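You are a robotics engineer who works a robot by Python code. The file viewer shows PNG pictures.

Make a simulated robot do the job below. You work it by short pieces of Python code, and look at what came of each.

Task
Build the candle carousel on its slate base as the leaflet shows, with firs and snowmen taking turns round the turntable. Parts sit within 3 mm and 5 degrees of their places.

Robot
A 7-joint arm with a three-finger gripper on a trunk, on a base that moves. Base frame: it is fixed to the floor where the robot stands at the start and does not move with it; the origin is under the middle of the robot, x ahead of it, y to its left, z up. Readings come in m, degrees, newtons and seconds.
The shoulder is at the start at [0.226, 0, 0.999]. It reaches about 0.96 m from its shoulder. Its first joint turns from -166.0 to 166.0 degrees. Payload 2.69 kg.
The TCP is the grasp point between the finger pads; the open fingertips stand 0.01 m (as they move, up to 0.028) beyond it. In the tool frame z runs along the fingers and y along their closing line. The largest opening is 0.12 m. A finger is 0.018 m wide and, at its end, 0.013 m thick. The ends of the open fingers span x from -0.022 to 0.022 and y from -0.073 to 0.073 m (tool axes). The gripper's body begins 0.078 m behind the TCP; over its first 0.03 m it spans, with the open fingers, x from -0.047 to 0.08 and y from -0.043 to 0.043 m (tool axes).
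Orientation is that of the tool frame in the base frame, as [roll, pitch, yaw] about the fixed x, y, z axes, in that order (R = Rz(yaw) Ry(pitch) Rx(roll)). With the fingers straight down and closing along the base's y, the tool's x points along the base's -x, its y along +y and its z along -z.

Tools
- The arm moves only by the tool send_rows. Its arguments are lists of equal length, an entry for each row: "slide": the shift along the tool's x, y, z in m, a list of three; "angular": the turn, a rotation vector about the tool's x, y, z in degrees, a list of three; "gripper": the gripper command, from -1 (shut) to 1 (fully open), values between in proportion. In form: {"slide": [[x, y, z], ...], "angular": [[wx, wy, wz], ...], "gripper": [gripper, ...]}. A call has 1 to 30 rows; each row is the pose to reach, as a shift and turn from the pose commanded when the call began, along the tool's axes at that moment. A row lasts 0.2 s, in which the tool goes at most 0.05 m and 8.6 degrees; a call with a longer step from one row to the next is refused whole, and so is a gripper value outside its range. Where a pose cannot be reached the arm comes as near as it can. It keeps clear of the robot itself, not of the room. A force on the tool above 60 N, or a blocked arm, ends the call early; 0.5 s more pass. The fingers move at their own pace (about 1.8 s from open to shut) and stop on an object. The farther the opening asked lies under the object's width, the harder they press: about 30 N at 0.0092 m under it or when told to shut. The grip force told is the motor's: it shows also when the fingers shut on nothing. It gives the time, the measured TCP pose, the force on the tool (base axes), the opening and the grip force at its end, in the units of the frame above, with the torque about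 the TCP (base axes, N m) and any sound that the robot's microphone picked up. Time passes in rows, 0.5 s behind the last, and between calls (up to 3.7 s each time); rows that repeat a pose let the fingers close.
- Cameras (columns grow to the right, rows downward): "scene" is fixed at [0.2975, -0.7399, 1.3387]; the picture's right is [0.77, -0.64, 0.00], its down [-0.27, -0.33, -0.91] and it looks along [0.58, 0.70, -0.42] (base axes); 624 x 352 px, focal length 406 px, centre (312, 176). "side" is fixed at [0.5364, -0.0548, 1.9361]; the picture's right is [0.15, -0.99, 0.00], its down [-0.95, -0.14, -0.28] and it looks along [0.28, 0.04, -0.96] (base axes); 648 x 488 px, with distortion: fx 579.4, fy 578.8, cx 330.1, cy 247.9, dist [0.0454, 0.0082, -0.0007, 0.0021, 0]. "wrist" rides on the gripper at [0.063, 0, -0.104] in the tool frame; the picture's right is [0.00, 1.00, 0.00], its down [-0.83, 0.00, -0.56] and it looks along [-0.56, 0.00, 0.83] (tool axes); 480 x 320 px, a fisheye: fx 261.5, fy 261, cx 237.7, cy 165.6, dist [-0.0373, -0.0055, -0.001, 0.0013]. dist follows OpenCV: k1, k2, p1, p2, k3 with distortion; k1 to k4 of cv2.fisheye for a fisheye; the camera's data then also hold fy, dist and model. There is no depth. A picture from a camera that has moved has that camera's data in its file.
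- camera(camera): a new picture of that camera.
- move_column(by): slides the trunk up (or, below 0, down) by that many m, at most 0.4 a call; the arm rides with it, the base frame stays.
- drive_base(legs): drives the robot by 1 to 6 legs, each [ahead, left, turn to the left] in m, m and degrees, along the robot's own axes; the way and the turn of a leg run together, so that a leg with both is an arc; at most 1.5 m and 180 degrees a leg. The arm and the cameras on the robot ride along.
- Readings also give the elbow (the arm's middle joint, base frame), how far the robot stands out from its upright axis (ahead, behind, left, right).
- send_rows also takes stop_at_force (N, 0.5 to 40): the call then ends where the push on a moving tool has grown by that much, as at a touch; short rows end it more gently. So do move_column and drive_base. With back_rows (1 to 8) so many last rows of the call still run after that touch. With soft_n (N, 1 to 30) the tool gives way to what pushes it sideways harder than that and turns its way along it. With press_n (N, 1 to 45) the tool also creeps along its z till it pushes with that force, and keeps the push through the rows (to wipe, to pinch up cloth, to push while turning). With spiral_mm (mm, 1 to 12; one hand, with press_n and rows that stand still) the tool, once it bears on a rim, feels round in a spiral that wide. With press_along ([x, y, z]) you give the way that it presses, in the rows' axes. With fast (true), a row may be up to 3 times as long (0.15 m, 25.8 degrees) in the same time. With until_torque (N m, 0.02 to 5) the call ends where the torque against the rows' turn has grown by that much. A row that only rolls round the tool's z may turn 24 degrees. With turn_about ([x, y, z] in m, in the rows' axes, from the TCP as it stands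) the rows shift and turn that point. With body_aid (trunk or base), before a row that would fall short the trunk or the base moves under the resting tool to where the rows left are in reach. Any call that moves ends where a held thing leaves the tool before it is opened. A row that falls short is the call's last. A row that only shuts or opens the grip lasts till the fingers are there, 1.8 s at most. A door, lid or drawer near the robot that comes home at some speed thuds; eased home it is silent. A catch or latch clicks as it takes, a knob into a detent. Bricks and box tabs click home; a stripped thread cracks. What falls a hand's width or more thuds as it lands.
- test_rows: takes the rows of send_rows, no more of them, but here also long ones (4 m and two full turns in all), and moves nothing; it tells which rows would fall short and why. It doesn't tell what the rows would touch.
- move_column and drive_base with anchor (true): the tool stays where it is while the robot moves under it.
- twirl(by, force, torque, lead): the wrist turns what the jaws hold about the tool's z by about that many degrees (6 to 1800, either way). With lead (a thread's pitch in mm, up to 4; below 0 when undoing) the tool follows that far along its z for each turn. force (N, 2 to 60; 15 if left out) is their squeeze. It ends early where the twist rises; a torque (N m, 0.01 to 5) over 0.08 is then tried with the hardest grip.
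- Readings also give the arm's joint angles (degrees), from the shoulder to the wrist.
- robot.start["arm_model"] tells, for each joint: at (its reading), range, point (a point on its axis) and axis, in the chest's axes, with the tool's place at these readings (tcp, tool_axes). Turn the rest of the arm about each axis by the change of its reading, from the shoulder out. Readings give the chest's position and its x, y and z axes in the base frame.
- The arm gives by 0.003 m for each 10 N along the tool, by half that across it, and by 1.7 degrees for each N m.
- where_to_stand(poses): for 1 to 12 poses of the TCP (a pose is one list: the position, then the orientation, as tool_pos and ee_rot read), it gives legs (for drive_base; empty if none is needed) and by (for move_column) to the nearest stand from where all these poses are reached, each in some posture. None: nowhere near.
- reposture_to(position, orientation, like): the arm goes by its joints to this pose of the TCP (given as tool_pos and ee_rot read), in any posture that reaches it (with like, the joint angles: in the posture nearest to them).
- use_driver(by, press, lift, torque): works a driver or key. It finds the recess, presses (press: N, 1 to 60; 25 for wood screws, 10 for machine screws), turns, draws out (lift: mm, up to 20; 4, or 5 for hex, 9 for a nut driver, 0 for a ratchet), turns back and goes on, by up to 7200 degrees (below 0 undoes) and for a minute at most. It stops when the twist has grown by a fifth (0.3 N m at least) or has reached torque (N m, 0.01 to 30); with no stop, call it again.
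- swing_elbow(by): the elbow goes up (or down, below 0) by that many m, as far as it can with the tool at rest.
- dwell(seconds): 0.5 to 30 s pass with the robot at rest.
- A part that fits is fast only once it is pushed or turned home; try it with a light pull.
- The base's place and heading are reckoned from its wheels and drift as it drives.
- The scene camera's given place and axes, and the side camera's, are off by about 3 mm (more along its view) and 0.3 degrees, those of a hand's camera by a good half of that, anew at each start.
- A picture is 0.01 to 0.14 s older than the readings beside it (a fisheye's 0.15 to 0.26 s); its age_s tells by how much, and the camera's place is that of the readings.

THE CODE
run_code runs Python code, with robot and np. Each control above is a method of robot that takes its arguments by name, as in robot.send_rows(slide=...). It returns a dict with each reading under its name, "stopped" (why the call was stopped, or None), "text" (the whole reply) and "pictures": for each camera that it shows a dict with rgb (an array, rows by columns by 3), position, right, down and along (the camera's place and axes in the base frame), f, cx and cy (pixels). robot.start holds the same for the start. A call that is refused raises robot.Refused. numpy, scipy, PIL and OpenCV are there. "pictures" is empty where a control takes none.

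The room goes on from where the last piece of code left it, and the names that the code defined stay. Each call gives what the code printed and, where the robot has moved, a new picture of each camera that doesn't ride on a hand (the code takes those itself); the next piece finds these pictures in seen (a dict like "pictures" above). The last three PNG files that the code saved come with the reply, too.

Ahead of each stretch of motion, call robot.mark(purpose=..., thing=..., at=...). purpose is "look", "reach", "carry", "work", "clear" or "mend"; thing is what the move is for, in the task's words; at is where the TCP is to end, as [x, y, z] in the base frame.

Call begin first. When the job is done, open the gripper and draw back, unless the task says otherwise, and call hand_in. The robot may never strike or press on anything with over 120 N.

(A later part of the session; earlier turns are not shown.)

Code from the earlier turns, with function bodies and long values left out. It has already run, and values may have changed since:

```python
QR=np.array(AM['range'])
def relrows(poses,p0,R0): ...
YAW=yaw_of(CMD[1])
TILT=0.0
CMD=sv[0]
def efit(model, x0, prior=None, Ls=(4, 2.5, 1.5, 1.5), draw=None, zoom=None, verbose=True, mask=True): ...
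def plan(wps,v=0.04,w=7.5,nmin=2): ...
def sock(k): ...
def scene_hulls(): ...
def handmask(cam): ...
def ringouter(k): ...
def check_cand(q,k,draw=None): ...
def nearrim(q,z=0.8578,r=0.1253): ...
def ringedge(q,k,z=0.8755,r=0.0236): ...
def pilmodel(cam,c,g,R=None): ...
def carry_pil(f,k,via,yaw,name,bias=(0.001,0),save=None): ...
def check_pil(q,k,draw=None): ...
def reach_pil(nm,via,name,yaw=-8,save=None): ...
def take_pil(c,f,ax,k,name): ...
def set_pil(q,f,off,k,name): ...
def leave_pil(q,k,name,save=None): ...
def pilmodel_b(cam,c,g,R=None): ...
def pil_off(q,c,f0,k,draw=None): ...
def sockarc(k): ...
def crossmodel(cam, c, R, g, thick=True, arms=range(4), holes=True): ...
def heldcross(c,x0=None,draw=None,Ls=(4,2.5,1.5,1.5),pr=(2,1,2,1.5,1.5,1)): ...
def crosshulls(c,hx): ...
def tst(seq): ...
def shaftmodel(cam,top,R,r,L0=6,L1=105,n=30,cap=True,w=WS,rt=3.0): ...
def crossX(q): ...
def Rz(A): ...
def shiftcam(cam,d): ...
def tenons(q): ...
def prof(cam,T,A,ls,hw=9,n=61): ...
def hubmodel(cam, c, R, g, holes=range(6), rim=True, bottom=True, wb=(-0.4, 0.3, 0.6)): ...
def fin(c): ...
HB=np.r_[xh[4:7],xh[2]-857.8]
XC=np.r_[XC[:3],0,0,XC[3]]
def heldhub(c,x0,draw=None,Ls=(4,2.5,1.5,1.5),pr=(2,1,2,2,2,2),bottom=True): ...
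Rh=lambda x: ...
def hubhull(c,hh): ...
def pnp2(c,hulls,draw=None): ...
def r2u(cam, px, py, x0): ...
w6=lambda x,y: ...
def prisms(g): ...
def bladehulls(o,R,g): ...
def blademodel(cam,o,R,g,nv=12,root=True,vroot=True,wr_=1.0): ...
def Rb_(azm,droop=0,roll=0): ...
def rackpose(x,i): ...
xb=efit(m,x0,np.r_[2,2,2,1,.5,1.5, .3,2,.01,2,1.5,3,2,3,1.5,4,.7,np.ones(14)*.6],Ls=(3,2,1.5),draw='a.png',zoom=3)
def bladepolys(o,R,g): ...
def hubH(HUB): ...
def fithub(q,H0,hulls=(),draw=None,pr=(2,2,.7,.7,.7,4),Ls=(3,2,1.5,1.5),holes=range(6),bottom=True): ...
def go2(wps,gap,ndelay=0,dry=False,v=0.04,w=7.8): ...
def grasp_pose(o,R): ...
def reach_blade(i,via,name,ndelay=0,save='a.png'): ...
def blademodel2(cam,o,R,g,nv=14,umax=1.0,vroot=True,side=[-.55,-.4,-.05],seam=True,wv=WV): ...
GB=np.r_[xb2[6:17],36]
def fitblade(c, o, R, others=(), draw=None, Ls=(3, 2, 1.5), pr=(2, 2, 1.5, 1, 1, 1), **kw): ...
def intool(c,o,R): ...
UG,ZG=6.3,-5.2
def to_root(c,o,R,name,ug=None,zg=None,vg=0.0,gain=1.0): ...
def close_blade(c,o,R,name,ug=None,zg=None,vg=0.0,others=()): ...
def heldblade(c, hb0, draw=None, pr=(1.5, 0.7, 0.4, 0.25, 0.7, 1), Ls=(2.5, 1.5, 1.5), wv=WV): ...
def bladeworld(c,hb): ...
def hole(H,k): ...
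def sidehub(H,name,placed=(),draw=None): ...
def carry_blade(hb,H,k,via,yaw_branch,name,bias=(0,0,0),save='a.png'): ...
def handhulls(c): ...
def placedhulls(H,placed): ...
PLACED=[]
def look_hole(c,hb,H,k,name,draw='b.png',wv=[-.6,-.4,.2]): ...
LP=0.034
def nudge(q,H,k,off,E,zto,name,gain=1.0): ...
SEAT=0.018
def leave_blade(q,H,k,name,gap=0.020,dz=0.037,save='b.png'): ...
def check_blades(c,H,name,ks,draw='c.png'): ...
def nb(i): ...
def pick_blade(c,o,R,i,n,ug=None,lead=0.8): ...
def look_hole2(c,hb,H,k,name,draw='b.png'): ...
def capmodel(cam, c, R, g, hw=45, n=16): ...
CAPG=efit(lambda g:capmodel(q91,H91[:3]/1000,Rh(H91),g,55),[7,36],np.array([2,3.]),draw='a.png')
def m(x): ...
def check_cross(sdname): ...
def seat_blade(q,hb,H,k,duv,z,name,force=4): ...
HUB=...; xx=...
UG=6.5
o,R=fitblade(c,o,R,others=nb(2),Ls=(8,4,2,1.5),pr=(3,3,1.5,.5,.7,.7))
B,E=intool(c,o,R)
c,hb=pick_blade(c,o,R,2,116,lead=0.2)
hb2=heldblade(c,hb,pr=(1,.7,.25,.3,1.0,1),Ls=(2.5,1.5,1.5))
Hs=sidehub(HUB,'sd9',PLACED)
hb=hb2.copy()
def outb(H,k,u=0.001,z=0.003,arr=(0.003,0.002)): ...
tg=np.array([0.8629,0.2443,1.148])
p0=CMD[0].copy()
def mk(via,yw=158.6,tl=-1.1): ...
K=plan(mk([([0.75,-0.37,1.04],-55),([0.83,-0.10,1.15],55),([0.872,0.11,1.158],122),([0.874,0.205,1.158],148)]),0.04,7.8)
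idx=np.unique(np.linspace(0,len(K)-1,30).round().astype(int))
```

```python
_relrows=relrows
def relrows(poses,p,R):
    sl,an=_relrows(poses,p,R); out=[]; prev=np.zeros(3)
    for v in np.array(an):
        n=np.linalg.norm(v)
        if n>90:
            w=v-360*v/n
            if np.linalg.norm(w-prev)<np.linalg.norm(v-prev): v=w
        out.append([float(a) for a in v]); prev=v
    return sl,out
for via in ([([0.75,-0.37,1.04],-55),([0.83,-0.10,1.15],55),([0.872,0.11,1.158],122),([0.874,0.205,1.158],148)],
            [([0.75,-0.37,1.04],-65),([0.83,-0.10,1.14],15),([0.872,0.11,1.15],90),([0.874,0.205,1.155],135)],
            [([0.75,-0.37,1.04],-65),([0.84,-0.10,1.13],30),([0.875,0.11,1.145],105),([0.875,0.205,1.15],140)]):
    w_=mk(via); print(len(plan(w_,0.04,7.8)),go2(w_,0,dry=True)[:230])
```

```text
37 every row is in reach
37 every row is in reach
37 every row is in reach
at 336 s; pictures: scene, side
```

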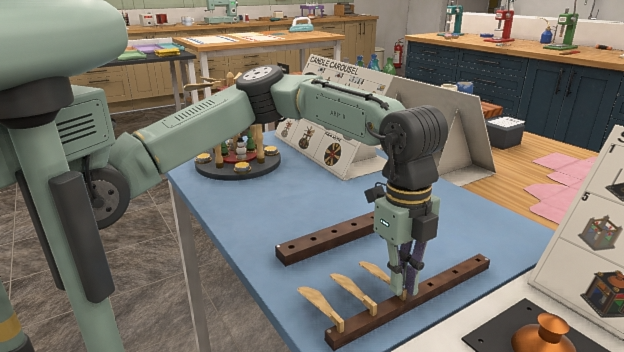

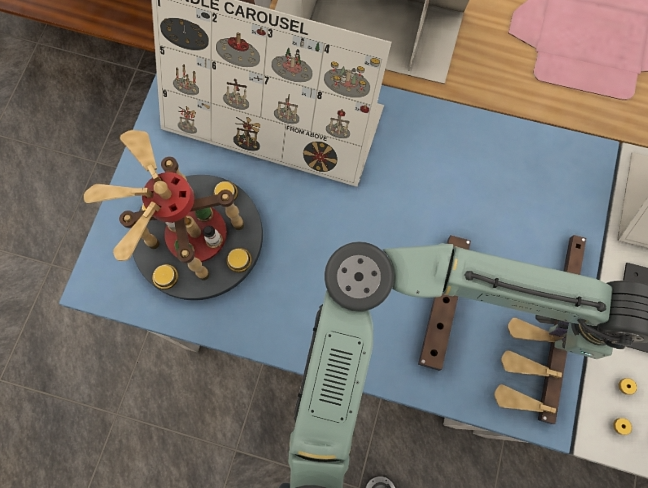

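```python
c=carry_blade(hb,HUB,5,[([0.75,-0.37,1.04],-62),([0.83,-0.10,1.15],45),([0.872,0.11,1.158],118),([0.874,0.205,1.158],146)],158,'w118',bias=outb(HUB,5,arr=(0.0035,0.002)))
q,H,off,E=look_hole2(c,hb,HUB,5,'w118')
def capcheck(q,H,k,w=[-.75,-.3,.55],draw='c.png'):
    Rk=hole(H,k)[1]
    x=efit(lambda x:[(a,b,w) for a,b,_ in capmodel(q,H[:3]/1000+np.r_[x,0]/1000,Rh(H),CAPG,35)],[0,0],np.array([1,1.]),Ls=(2.5,1.5,1.2),draw=draw,mask=False,verbose=False); s=Rk[:2,:2].T@x; print('   cap shift u,v',np.round(s,2)); return s
s=capcheck(q,H,5)
```

```text
[0.8629 0.2443 1.148 ] 158.6459294725255 -1.1 37
t 340.5 stop None p [0.8196, -0.1497, 1.1444] rot [-180.0, 1.4, -152.9] F [-0.1, 0.4, -0.7] M [0.03, 0.0, 0.02] gap 0.0081 gf 30.1 q [-15.2, 120.7, 64.9, 90.3, -122.0, -111.2, -89.7] chest z 1.034
    joints allow a turn about the tool's z of: [260.0, -80.0]
    meas-cmd mm [ 1.9 -2.   0.8] deg [ 0.14 -0.27 -0.36]
t 344.8 stop None p [0.8674, 0.2432, 1.1476] rot [-179.8, 1.3, -21.5] F [0.0, -0.1, -0.2] M [-0.02, -0.05, 0.0] gap 0.0081 gf 30.1 q [-40.8, 122.8, 82.0, 60.0, -115.6, -113.0, -159.4] chest z 1.0346
    joints allow a turn about the tool's z of: [330.0, -10.0]
    meas-cmd mm [ 4.5 -1.1 -0.4] deg [ 0.26  0.11 -0.15]
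    rest F [0.56, -0.53, 0.04] gap 0.0081
     w118 est-cmd mm [ 3.2 -0.8 -0. ] deg [ 0.24  0.07 -0.21]
   fit n 24 mad px 0.08 inl 0.92 x [ -5.83   0.06 -22.83  -0.32  -1.19  -0.19] sd [0.16 0.12 0.15 0.14 0.18 0.12]
   fit n 86 mad px 0.22 inl 0.9 x [ 2.12 -0.16  0.08 -0.19  0.16 -0.02] sd [0.16 0.16 0.22 0.05 0.05 0.04]
   true-cmd mm [ 5.36 -0.98  0.05]
   fit n 57 mad px 0.1 inl 1.0 x [ 835.33  258.61 1083.49   -2.03   -0.81   38.7     0.      0.      0.  ] sd [0.17 0.13 0.2  0.19 0.19 0.45 0.6  0.6  0.4 ]
   hub off [-0.8   2.08] phase 38.7 | peg off u,v,z [ 3.82 -2.64  6.97] rot [ 1.29  1.73 -0.5 ] root above hub 40.95
   cap shift u,v [0.42 0.56]
at 345 s; pictures: scene, side, a.png, b.png, c.png
```

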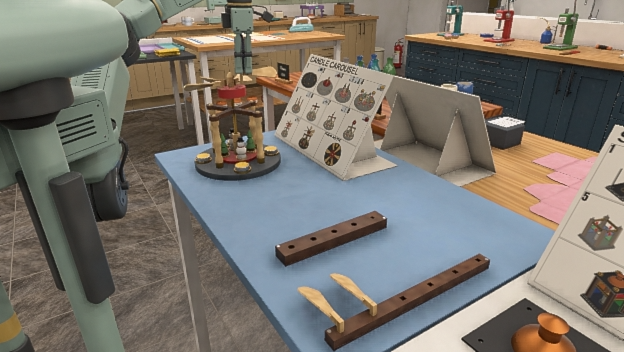

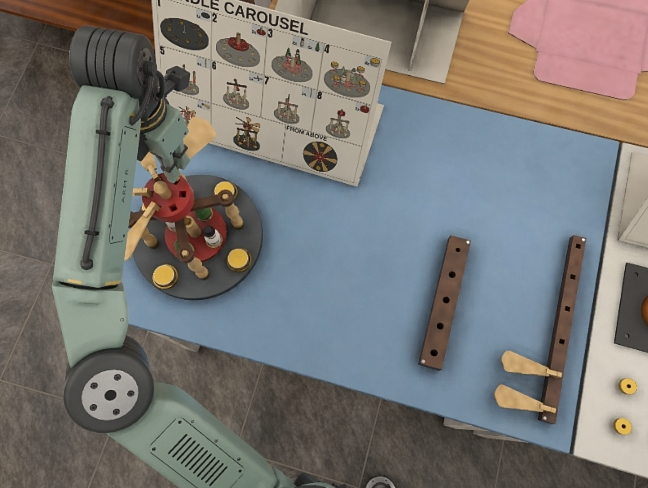

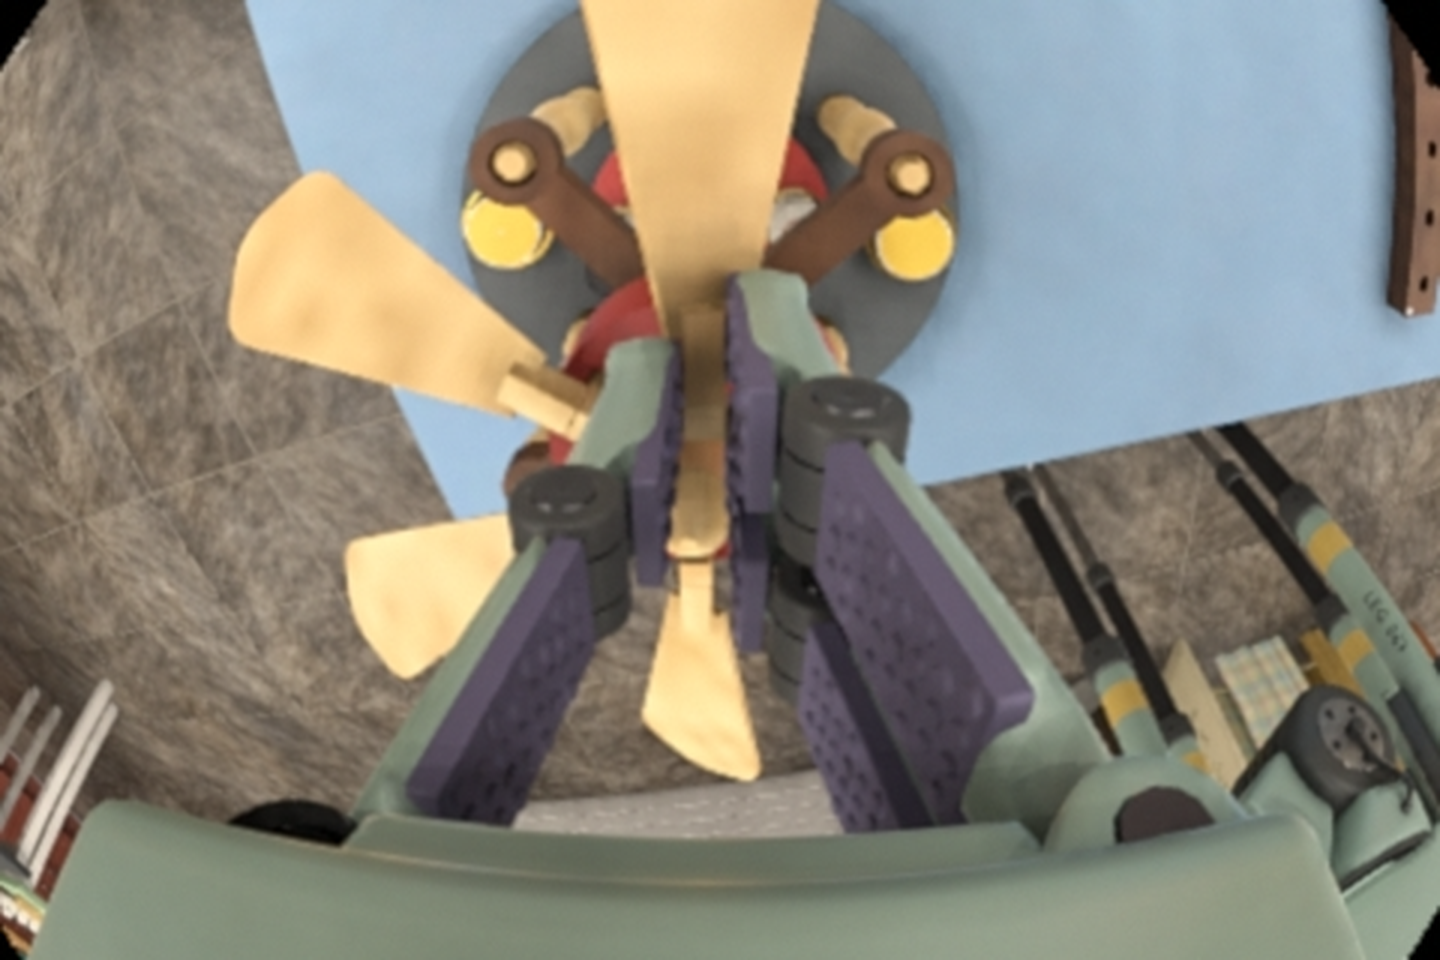

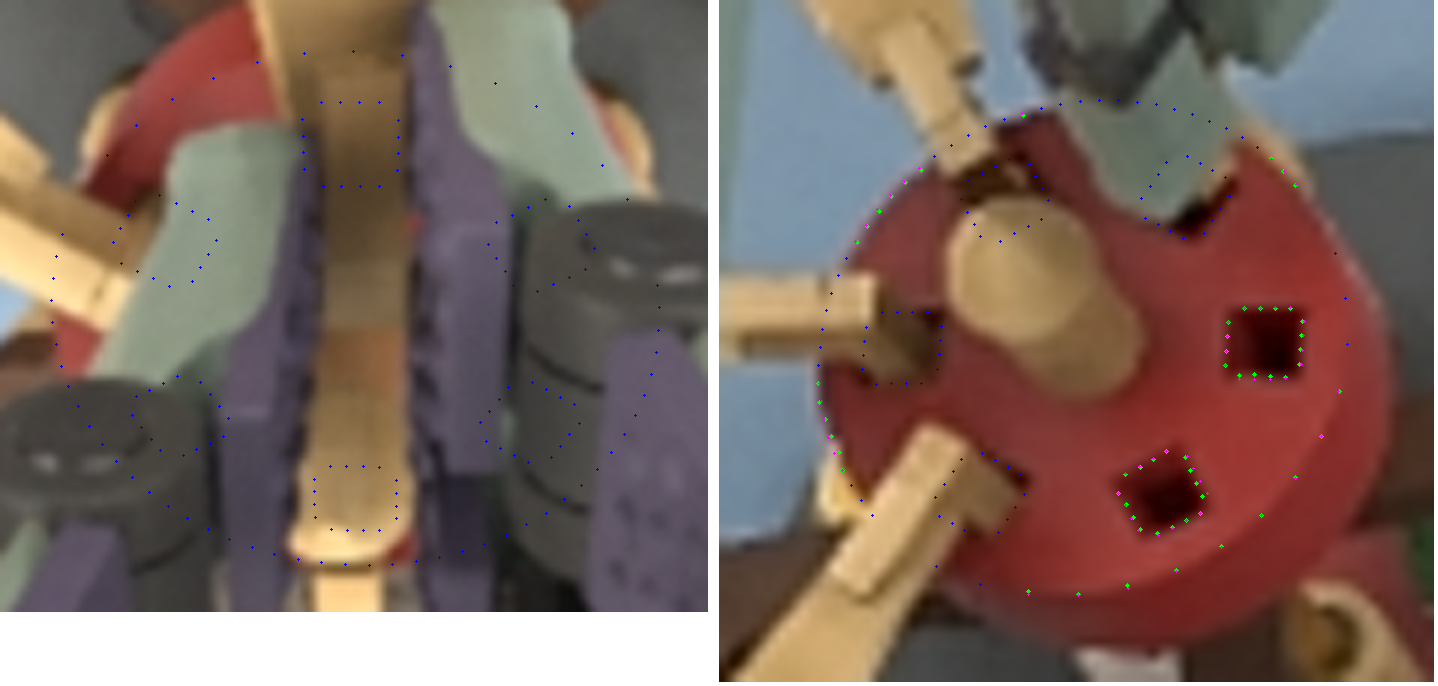

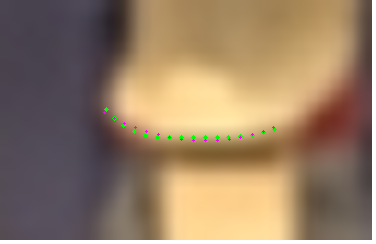

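```python
c=nudge(q,H,5,off-np.r_[s*0.5,0],E*0.6,2.0,'w119',gain=0.85); q,H,off,E=look_hole2(c,hb,H,5,'w119'); s=capcheck(q,H,5)
```

```text
t 346.3 stop None p [0.8656, 0.2465, 1.1449] rot [180.0, 1.0, -21.1] F [1.4, -0.3, 0.5] M [0.0, 0.02, -0.01] gap 0.0081 gf 29.8 q [-41.6, 122.3, 81.7, 60.7, -115.6, -112.4, -159.8] chest z 1.0346
    joints allow a turn about the tool's z of: [330.0, -10.0]
    meas-cmd mm [-0.8 -0.1  2. ] deg [-0.04 -0.09 -0.05]
    rest F [-0.09, 0.23, -0.22] gap 0.0081
     w119 est-cmd mm [-1.5  0.3  1.2] deg [-0.06 -0.26  0.05]
   fit n 25 mad px 0.1 inl 1.0 x [ -5.75   0.05 -22.83  -0.33  -1.21  -0.19] sd [0.14 0.11 0.15 0.14 0.18 0.12]
   fit n 83 mad px 0.16 inl 0.89 x [ 2.41  0.11 -0.41 -0.19  0.16 -0.09] sd [0.15 0.15 0.19 0.05 0.05 0.04]
   true-cmd mm [0.91 0.38 0.82]
   fit n 57 mad px 0.09 inl 1.0 x [ 835.38  258.61 1083.46   -2.12   -0.76   38.65   -0.12   -0.31   -0.03] sd [0.18 0.13 0.2  0.19 0.19 0.44 0.57 0.32 0.4 ]
   hub off [-0.74  2.08] phase 38.65 | peg off u,v,z [ 1.85 -0.04  2.75] rot [1.24 1.3  0.05] root above hub 36.74
   cap shift u,v [0.49 0.17]
at 347 s; pictures: scene, side, b.png, c.png
```

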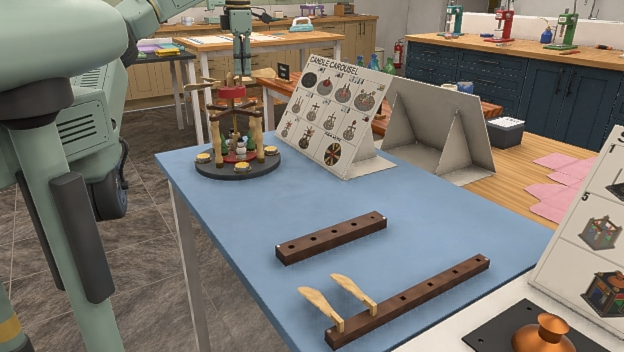

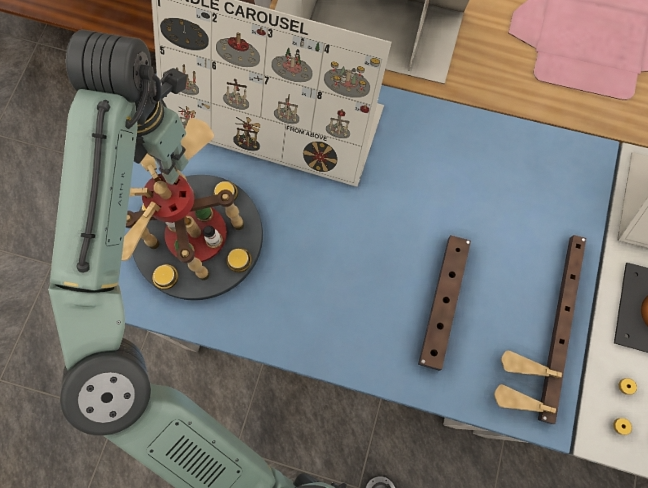

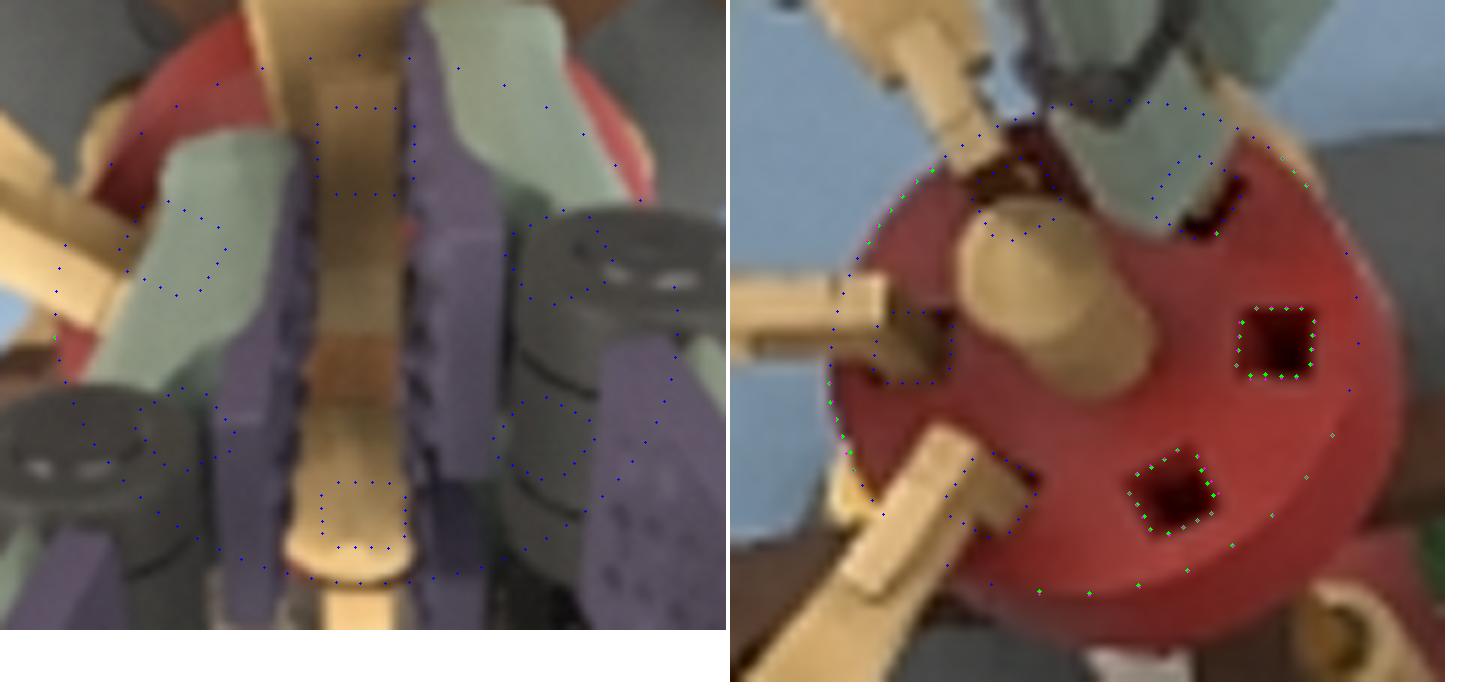

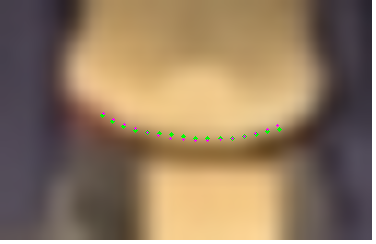

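```python
ok,q,H,off=seat_blade(q,hb,H,5,(-1.1,0.15),off[2],'w120'); print(ok)
if ok: HUB=leave_blade(q,H,5,'w121'); xx=check_cross('sw121')
```

```text
t 350.2 stop stopped in row 14: the force on the tool changed by as much as was asked; the commanded pose now lies on the row's line, as far along as the tool got p [0.8631, 0.2484, 1.1254] rot [-179.9, 0.9, -21.1] F [-0.6, -0.2, 1.0] M [-0.01, 0.04, 0.0] gap 0.0081 gf 30.1 q [-43.6, 120.7, 81.0, 64.8, -115.2, -110.6, -161.4] chest z 1.0346
    joints allow a turn about the tool's z of: [330.0, -10.0] | stopped in row 14: the force on the tool changed by as much as was asked; the commanded pose now lies on the row's line, as far along as the tool got
    meas-cmd mm [-3.1  1.2  4.5] deg [ 0.02 -0.22 -0.05]
    rest F [-0.09, -0.14, 1.04] gap 0.0081
     w120 est-cmd mm [-3.6  1.2 -0.5] deg [-0.05 -0.25  0.01]
   fit n 26 mad px 0.07 inl 1.0 x [ -5.78  -0.01 -22.83  -0.32  -1.18  -0.12] sd [0.13 0.11 0.15 0.14 0.18 0.12]
   fit n 84 mad px 0.16 inl 0.96 x [ 2.7  -1.08 -0.7  -0.16  0.19 -0.02] sd [0.12 0.12 0.15 0.05 0.05 0.04]
   true-cmd mm [-0.9   0.09 -1.15]
   fit n 53 mad px 0.14 inl 0.94 x [ 833.98  259.14 1083.44   -2.09   -0.7    38.65    0.      0.      0.  ] sd [0.19 0.14 0.2  0.19 0.19 0.47 0.6  0.6  0.4 ]
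   hub off [-2.15  2.61] phase 38.65 | peg off u,v,z [  0.86   0.48 -16.61] rot [1.26 1.27 0.07] root above hub 17.37
True
t 352.5 stop None p [0.8635, 0.2477, 1.161] rot [180.0, 0.9, -21.1] F [-0.3, 0.0, 0.4] M [0.02, -0.03, -0.01] gap 0.0204 gf 0.1 q [-40.3, 122.9, 80.6, 57.4, -114.5, -114.9, -158.5] chest z 1.0346
    joints allow a turn about the tool's z of: [330.0, -10.0]
    meas-cmd mm [-1.8  0.4 -0.8] deg [-0.07 -0.19 -0.05]
    rest F [-0.14, 0.0, 0.08] gap 0.0204
     w121 est-cmd mm [-2.4  0.4 -0.7] deg [-0.04 -0.24  0.03]
   fit n 78 mad px 0.15 inl 0.92 x [ 2.56  0.89 -0.51 -0.22  0.13  0.03] sd [0.17 0.18 0.22 0.05 0.05 0.05]
   true-cmd mm [ 0.13  1.27 -1.25]
   fit n 62 mad px 0.1 inl 1.0 x [ 836.15  258.3  1083.35   -2.23   -0.69   38.67] sd [0.14 0.13 0.17 0.3  0.31 0.43]
   hub off [0.03 1.78] tilt [-2.23 -0.69] phase 38.67
   blade 5 off u,v,z [ 2.04 -0.06 -1.14] roll,droop,yaw [-0.41  4.08  0.3 ]
   cross off [-0.33  0.84] 22.0
at 353 s; pictures: scene, side, b.png, c.png
```

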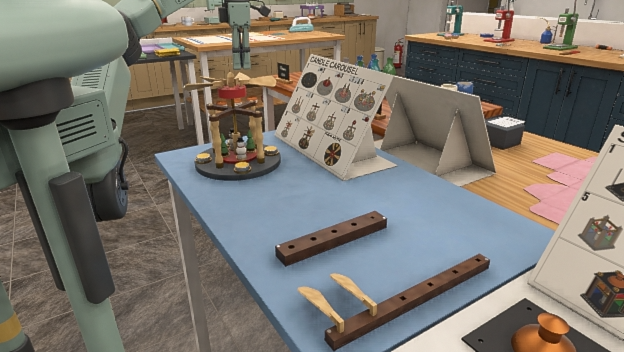

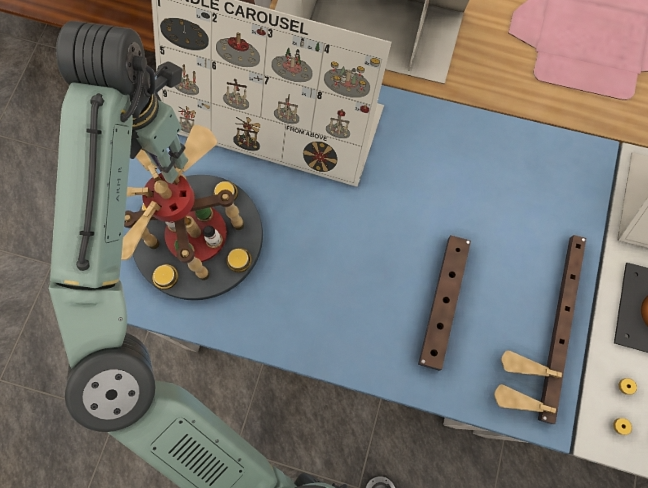

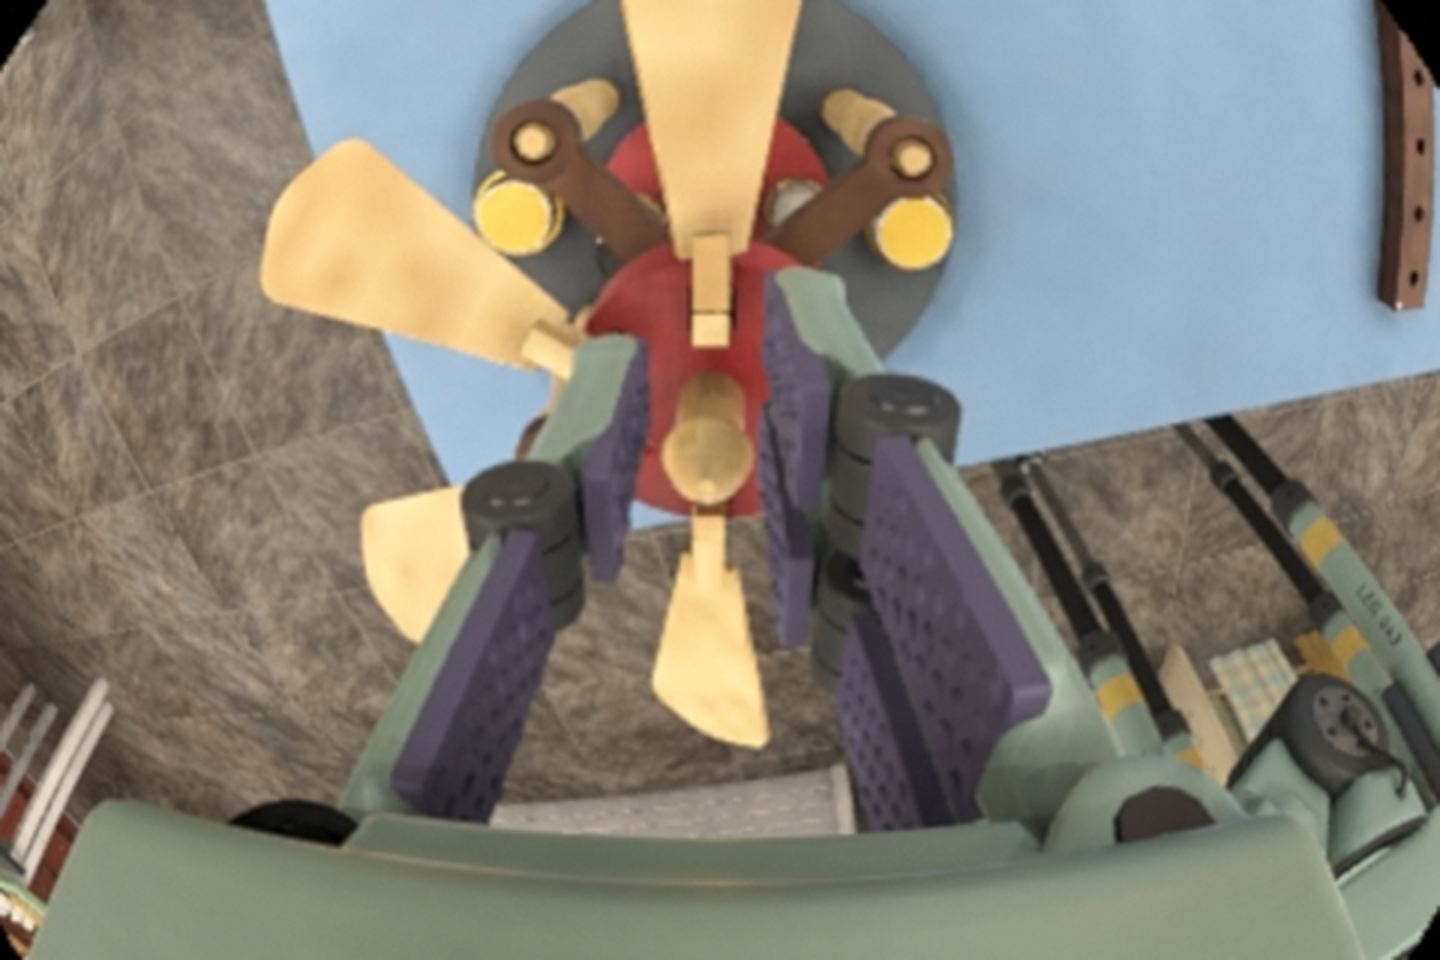

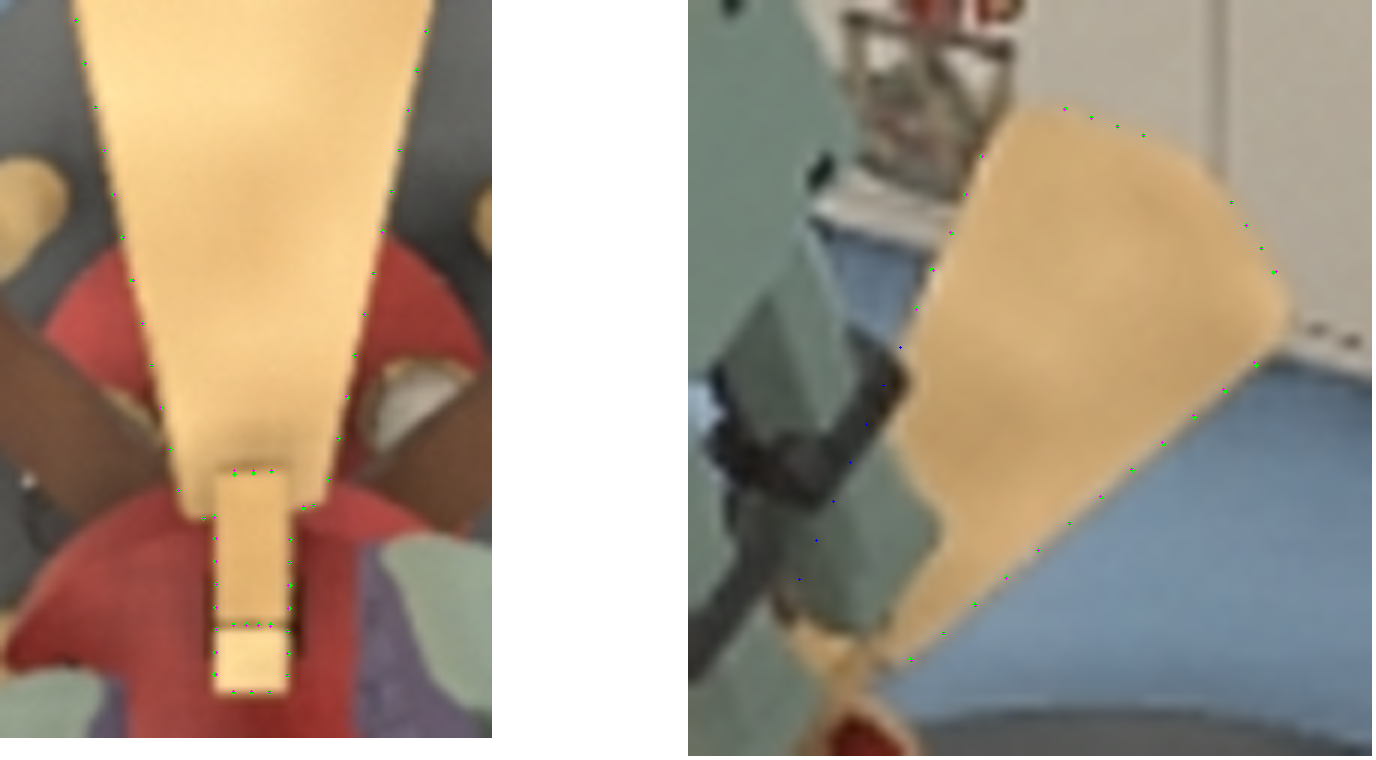

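```python
print(GB); print(HB); print(xb, UG,ZG,LP,SEAT)
o,R=rackpose(xb,1); p,yw,tl=grasp_pose(o,R); print(p,yw,tl)
```

```text
[ 3.9482 21.7809 10.     15.9262  8.0848 89.7454 23.6425 99.123  -5.5726 29.2412  2.2486 36.    ]
[37.9395 26.1284  5.4459 24.0985]
[ 611.6986 -422.3386  896.2904   82.6752   62.166     2.0949    3.9739   21.9264   10.       16.3171    8.5819   90.2635   23.7973   99.9146   -5.8798
   29.7222    2.363    -0.3716   -0.0122    0.3194    0.434    -0.189     0.3121   -0.0836    0.1609    0.3065    0.3306    0.0594   -0.3366    1.0408
    1.0786] 6.5 -5.2 0.034 0.018
[ 0.6743 -0.423   0.9188] -97.32480716625213 -2.0948575154324653
at 353 s; pictures: none, as the robot has not moved
```

```python
from PIL import Image
s1=robot.camera(camera='side')['pictures']['side']['rgb']; s2=robot.camera(camera='scene')['pictures']['scene']['rgb']
Image.fromarray(s1).resize((1296,976),Image.LANCZOS).save('a.png'); Image.fromarray(s2).resize((1248,704),Image.LANCZOS).save('b.png')
```

```text
at 353 s; pictures: a.png, b.png
```

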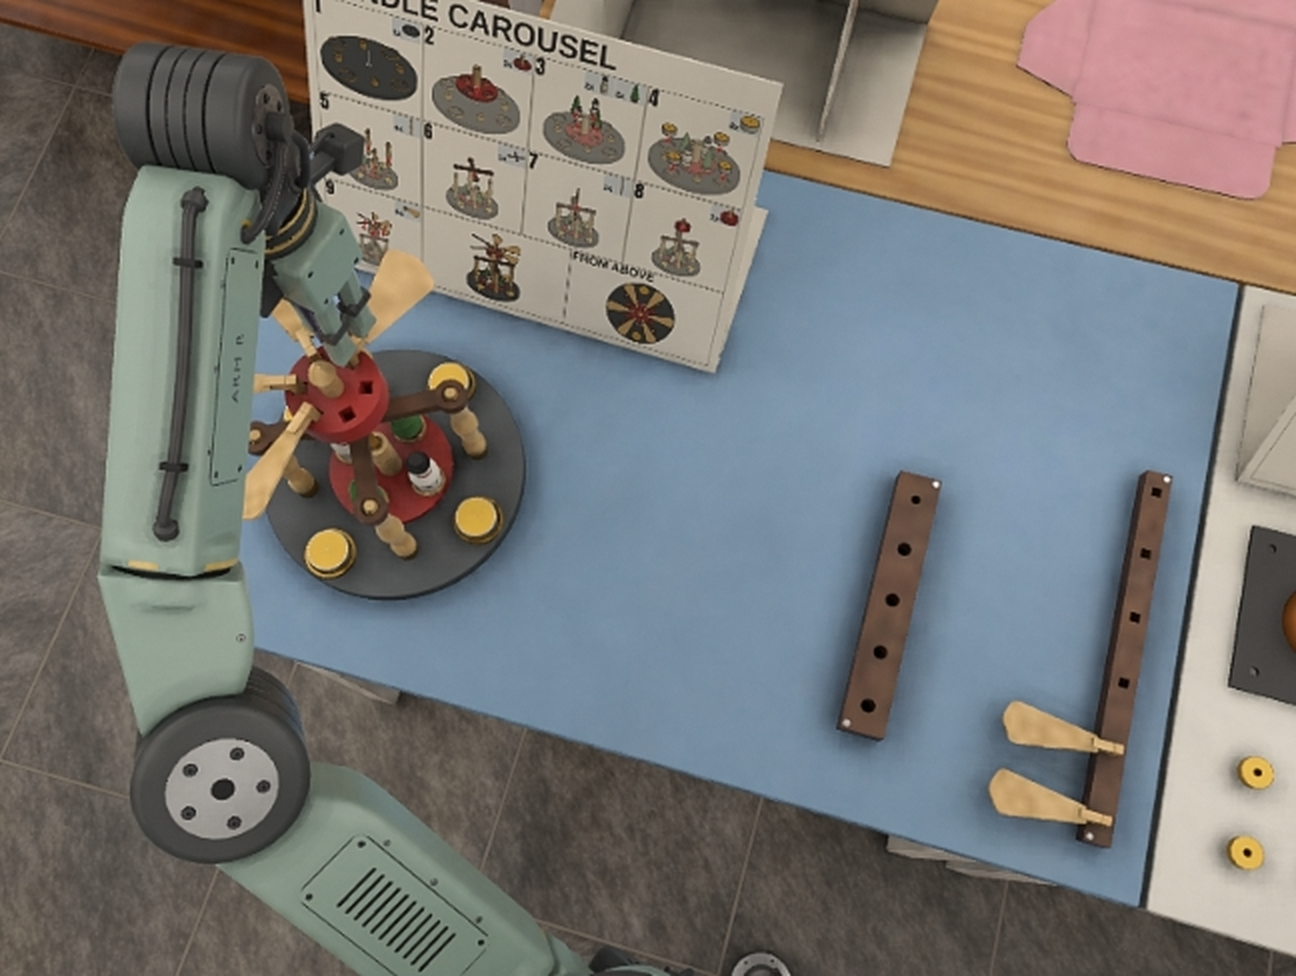

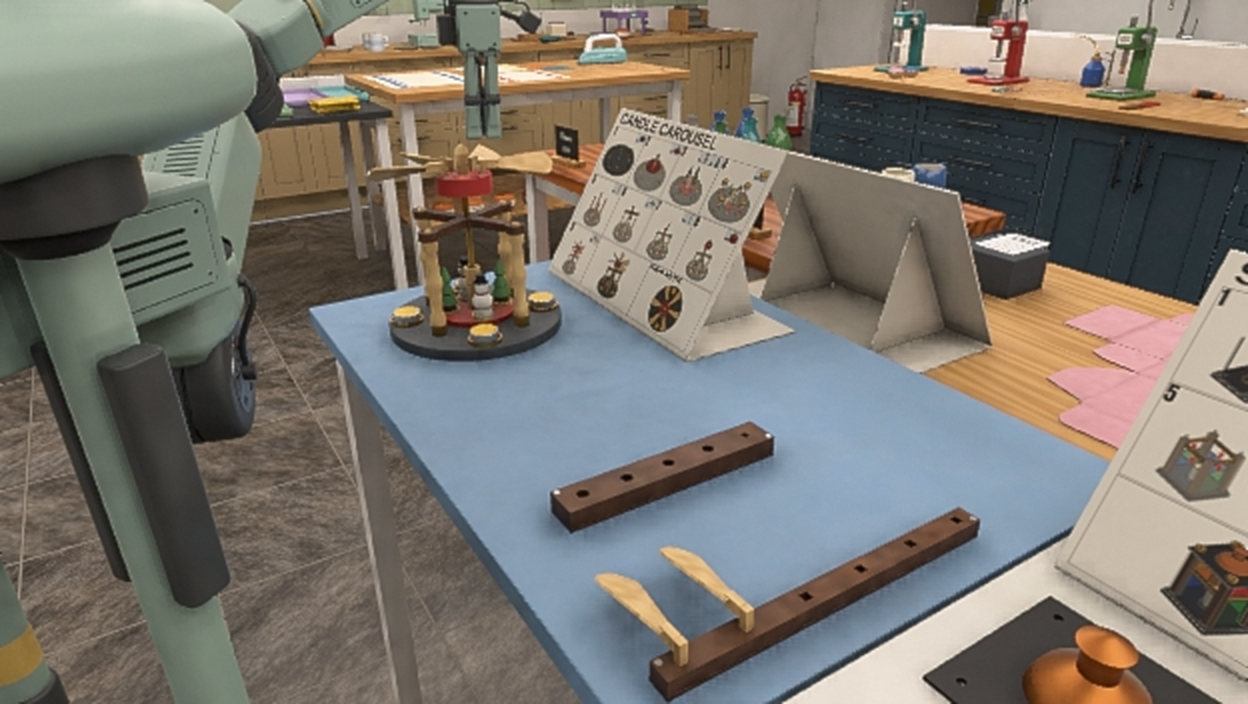

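```python
via=[(np.array([0.874,0.20,1.163]),146,-1.1),(np.array([0.87,0.11,1.16]),118,-1.2),(np.array([0.82,-0.10,1.15]),40,-1.5),(np.array([0.70,-0.33,1.05]),-65,-2)]
o,R=rackpose(xb,1); p,yw,tl=grasp_pose(o,R); hov=p+[0,0,0.011]
wps=via+[(hov+[0,0.012,0.05],yw,tl),(hov+[0,0,0.02],yw,tl),(hov,yw,tl)]
K=plan(wps,0.04,7.8); print(len(K)); print(np.round(K,3))
print(go2(wps,0.024,dry=True))
```

```text
38
[[  0.868   0.236   1.162 155.913  -1.1  ]
 [  0.873   0.214   1.163 149.843  -1.1  ]
 [  0.874   0.187   1.163 142.256  -1.103]
 [  0.873   0.162   1.162 134.668  -1.126]
 [  0.872   0.138   1.161 127.081  -1.16 ]
 [  0.87    0.114   1.16  119.493  -1.194]
 [  0.868   0.092   1.159 111.906  -1.222]
 [  0.866   0.07    1.159 104.318  -1.25 ]
 [  0.862   0.048   1.158  96.731  -1.278]
 [  0.858   0.027   1.157  89.144  -1.307]
 [  0.853   0.007   1.156  81.556  -1.335]
 [  0.847  -0.014   1.155  73.969  -1.364]
 [  0.841  -0.034   1.154  66.381  -1.393]
 [  0.835  -0.053   1.153  58.794  -1.423]
 [  0.829  -0.072   1.152  51.206  -1.453]
 [  0.823  -0.091   1.151  43.619  -1.485]
 [  0.817  -0.11    1.149  36.031  -1.517]
 [  0.81   -0.127   1.146  28.444  -1.552]
 [  0.802  -0.144   1.143  20.857  -1.588]
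 [  0.793  -0.161   1.138  13.269  -1.626]
 [  0.784  -0.178   1.132   5.682  -1.665]
 [  0.775  -0.194   1.126  -1.906  -1.704]
 [  0.765  -0.21    1.119  -9.493  -1.744]
 [  0.755  -0.225   1.111 -17.08   -1.784]
 [  0.746  -0.241   1.103 -24.668  -1.822]
 [  0.736  -0.257   1.094 -32.255  -1.86 ]
 [  0.727  -0.273   1.084 -39.843  -1.896]
 [  0.718  -0.29    1.074 -47.43   -1.931]
 [  0.71   -0.307   1.064 -55.017  -1.962]
 [  0.702  -0.324   1.053 -62.605  -1.991]
 [  0.695  -0.341   1.043 -70.192  -2.017]
 [  0.689  -0.357   1.033 -77.78   -2.04 ]
 [  0.683  -0.372   1.022 -85.367  -2.062]
 [  0.678  -0.39    1.006 -92.955  -2.083]
 [  0.674  -0.413   0.976 -97.325  -2.095]
 [  0.674  -0.423   0.949 -97.325  -2.095]
 [  0.674  -0.423   0.934 -97.325  -2.095]
 [  0.674  -0.423   0.93  -97.325  -2.095]]
every row is in reach
at 353 s; pictures: scene, side
```

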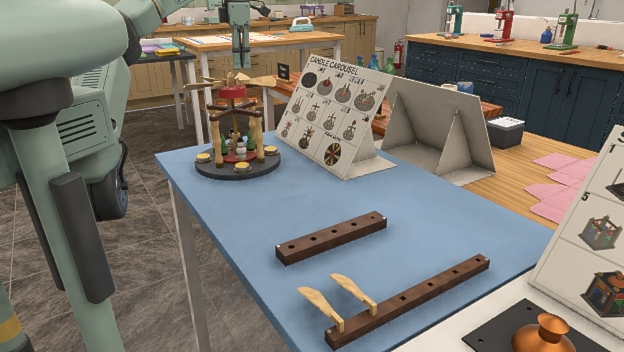

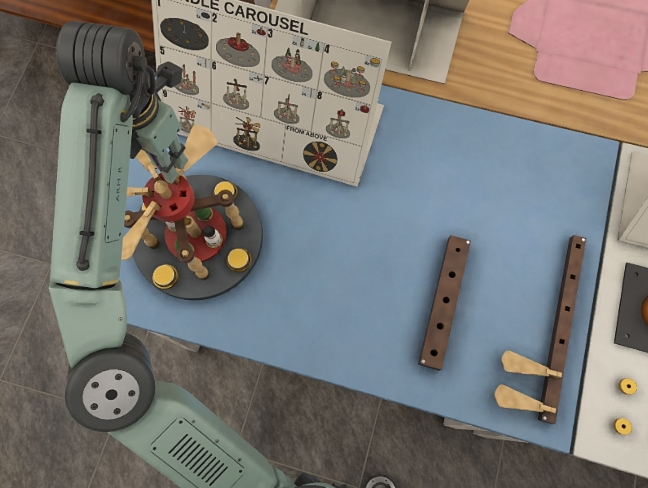

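```python
c=reach_blade(1,via,'w122')
o,R=rackpose(xb,1); o,R=fitblade(c,o,R,others=nb(1),Ls=(8,4,2,1.5),pr=(3,3,1.5,.5,.7,.7),draw='b.png'); B,E=intool(c,o,R)
```

```text
t 357.3 stop None p [0.7987, -0.1457, 1.1419] rot [179.9, 1.6, -159.3] F [-0.1, 0.0, -0.3] M [-0.02, -0.03, -0.01] gap 0.0247 gf 0.1 q [-14.9, 115.5, 58.8, 94.9, -119.7, -115.5, -88.9] chest z 1.0348
    joints allow a turn about the tool's z of: [260.0, -80.0]
    meas-cmd mm [-3.  -1.2 -0.6] deg [ 0.1   0.02 -0.15]
t 361.4 stop None p [0.6706, -0.4223, 0.9296] rot [179.8, 2.0, 82.4] F [-0.7, 0.1, -0.1] M [0.04, 0.0, -0.01] gap 0.0247 gf 0.1 q [22.7, 101.9, 79.2, 107.9, -104.2, -94.3, -9.4] chest z 1.0344
    joints allow a turn about the tool's z of: [180.0, -170.0]
    meas-cmd mm [-3.7  0.7 -0.2] deg [ 0.07 -0.21 -0.27]
    rest F [-0.12, -0.39, -0.28] gap 0.0247
     w122 est-cmd mm [-4.   1.   0.5] deg [-0.11 -0.17 -0.14]
   fit n 104 mad px 0.13 inl 0.96 x [-0.6   0.83  0.93  0.19  0.16 -0.11] sd [0.06 0.13 0.26 0.18 0.19 0.07]
   TCP in blade frame u,v,tip z [5.7  3.55 5.37] rot [-0.36 -0.07 -0.04]
at 362 s; pictures: scene, side, a.png, b.png
```

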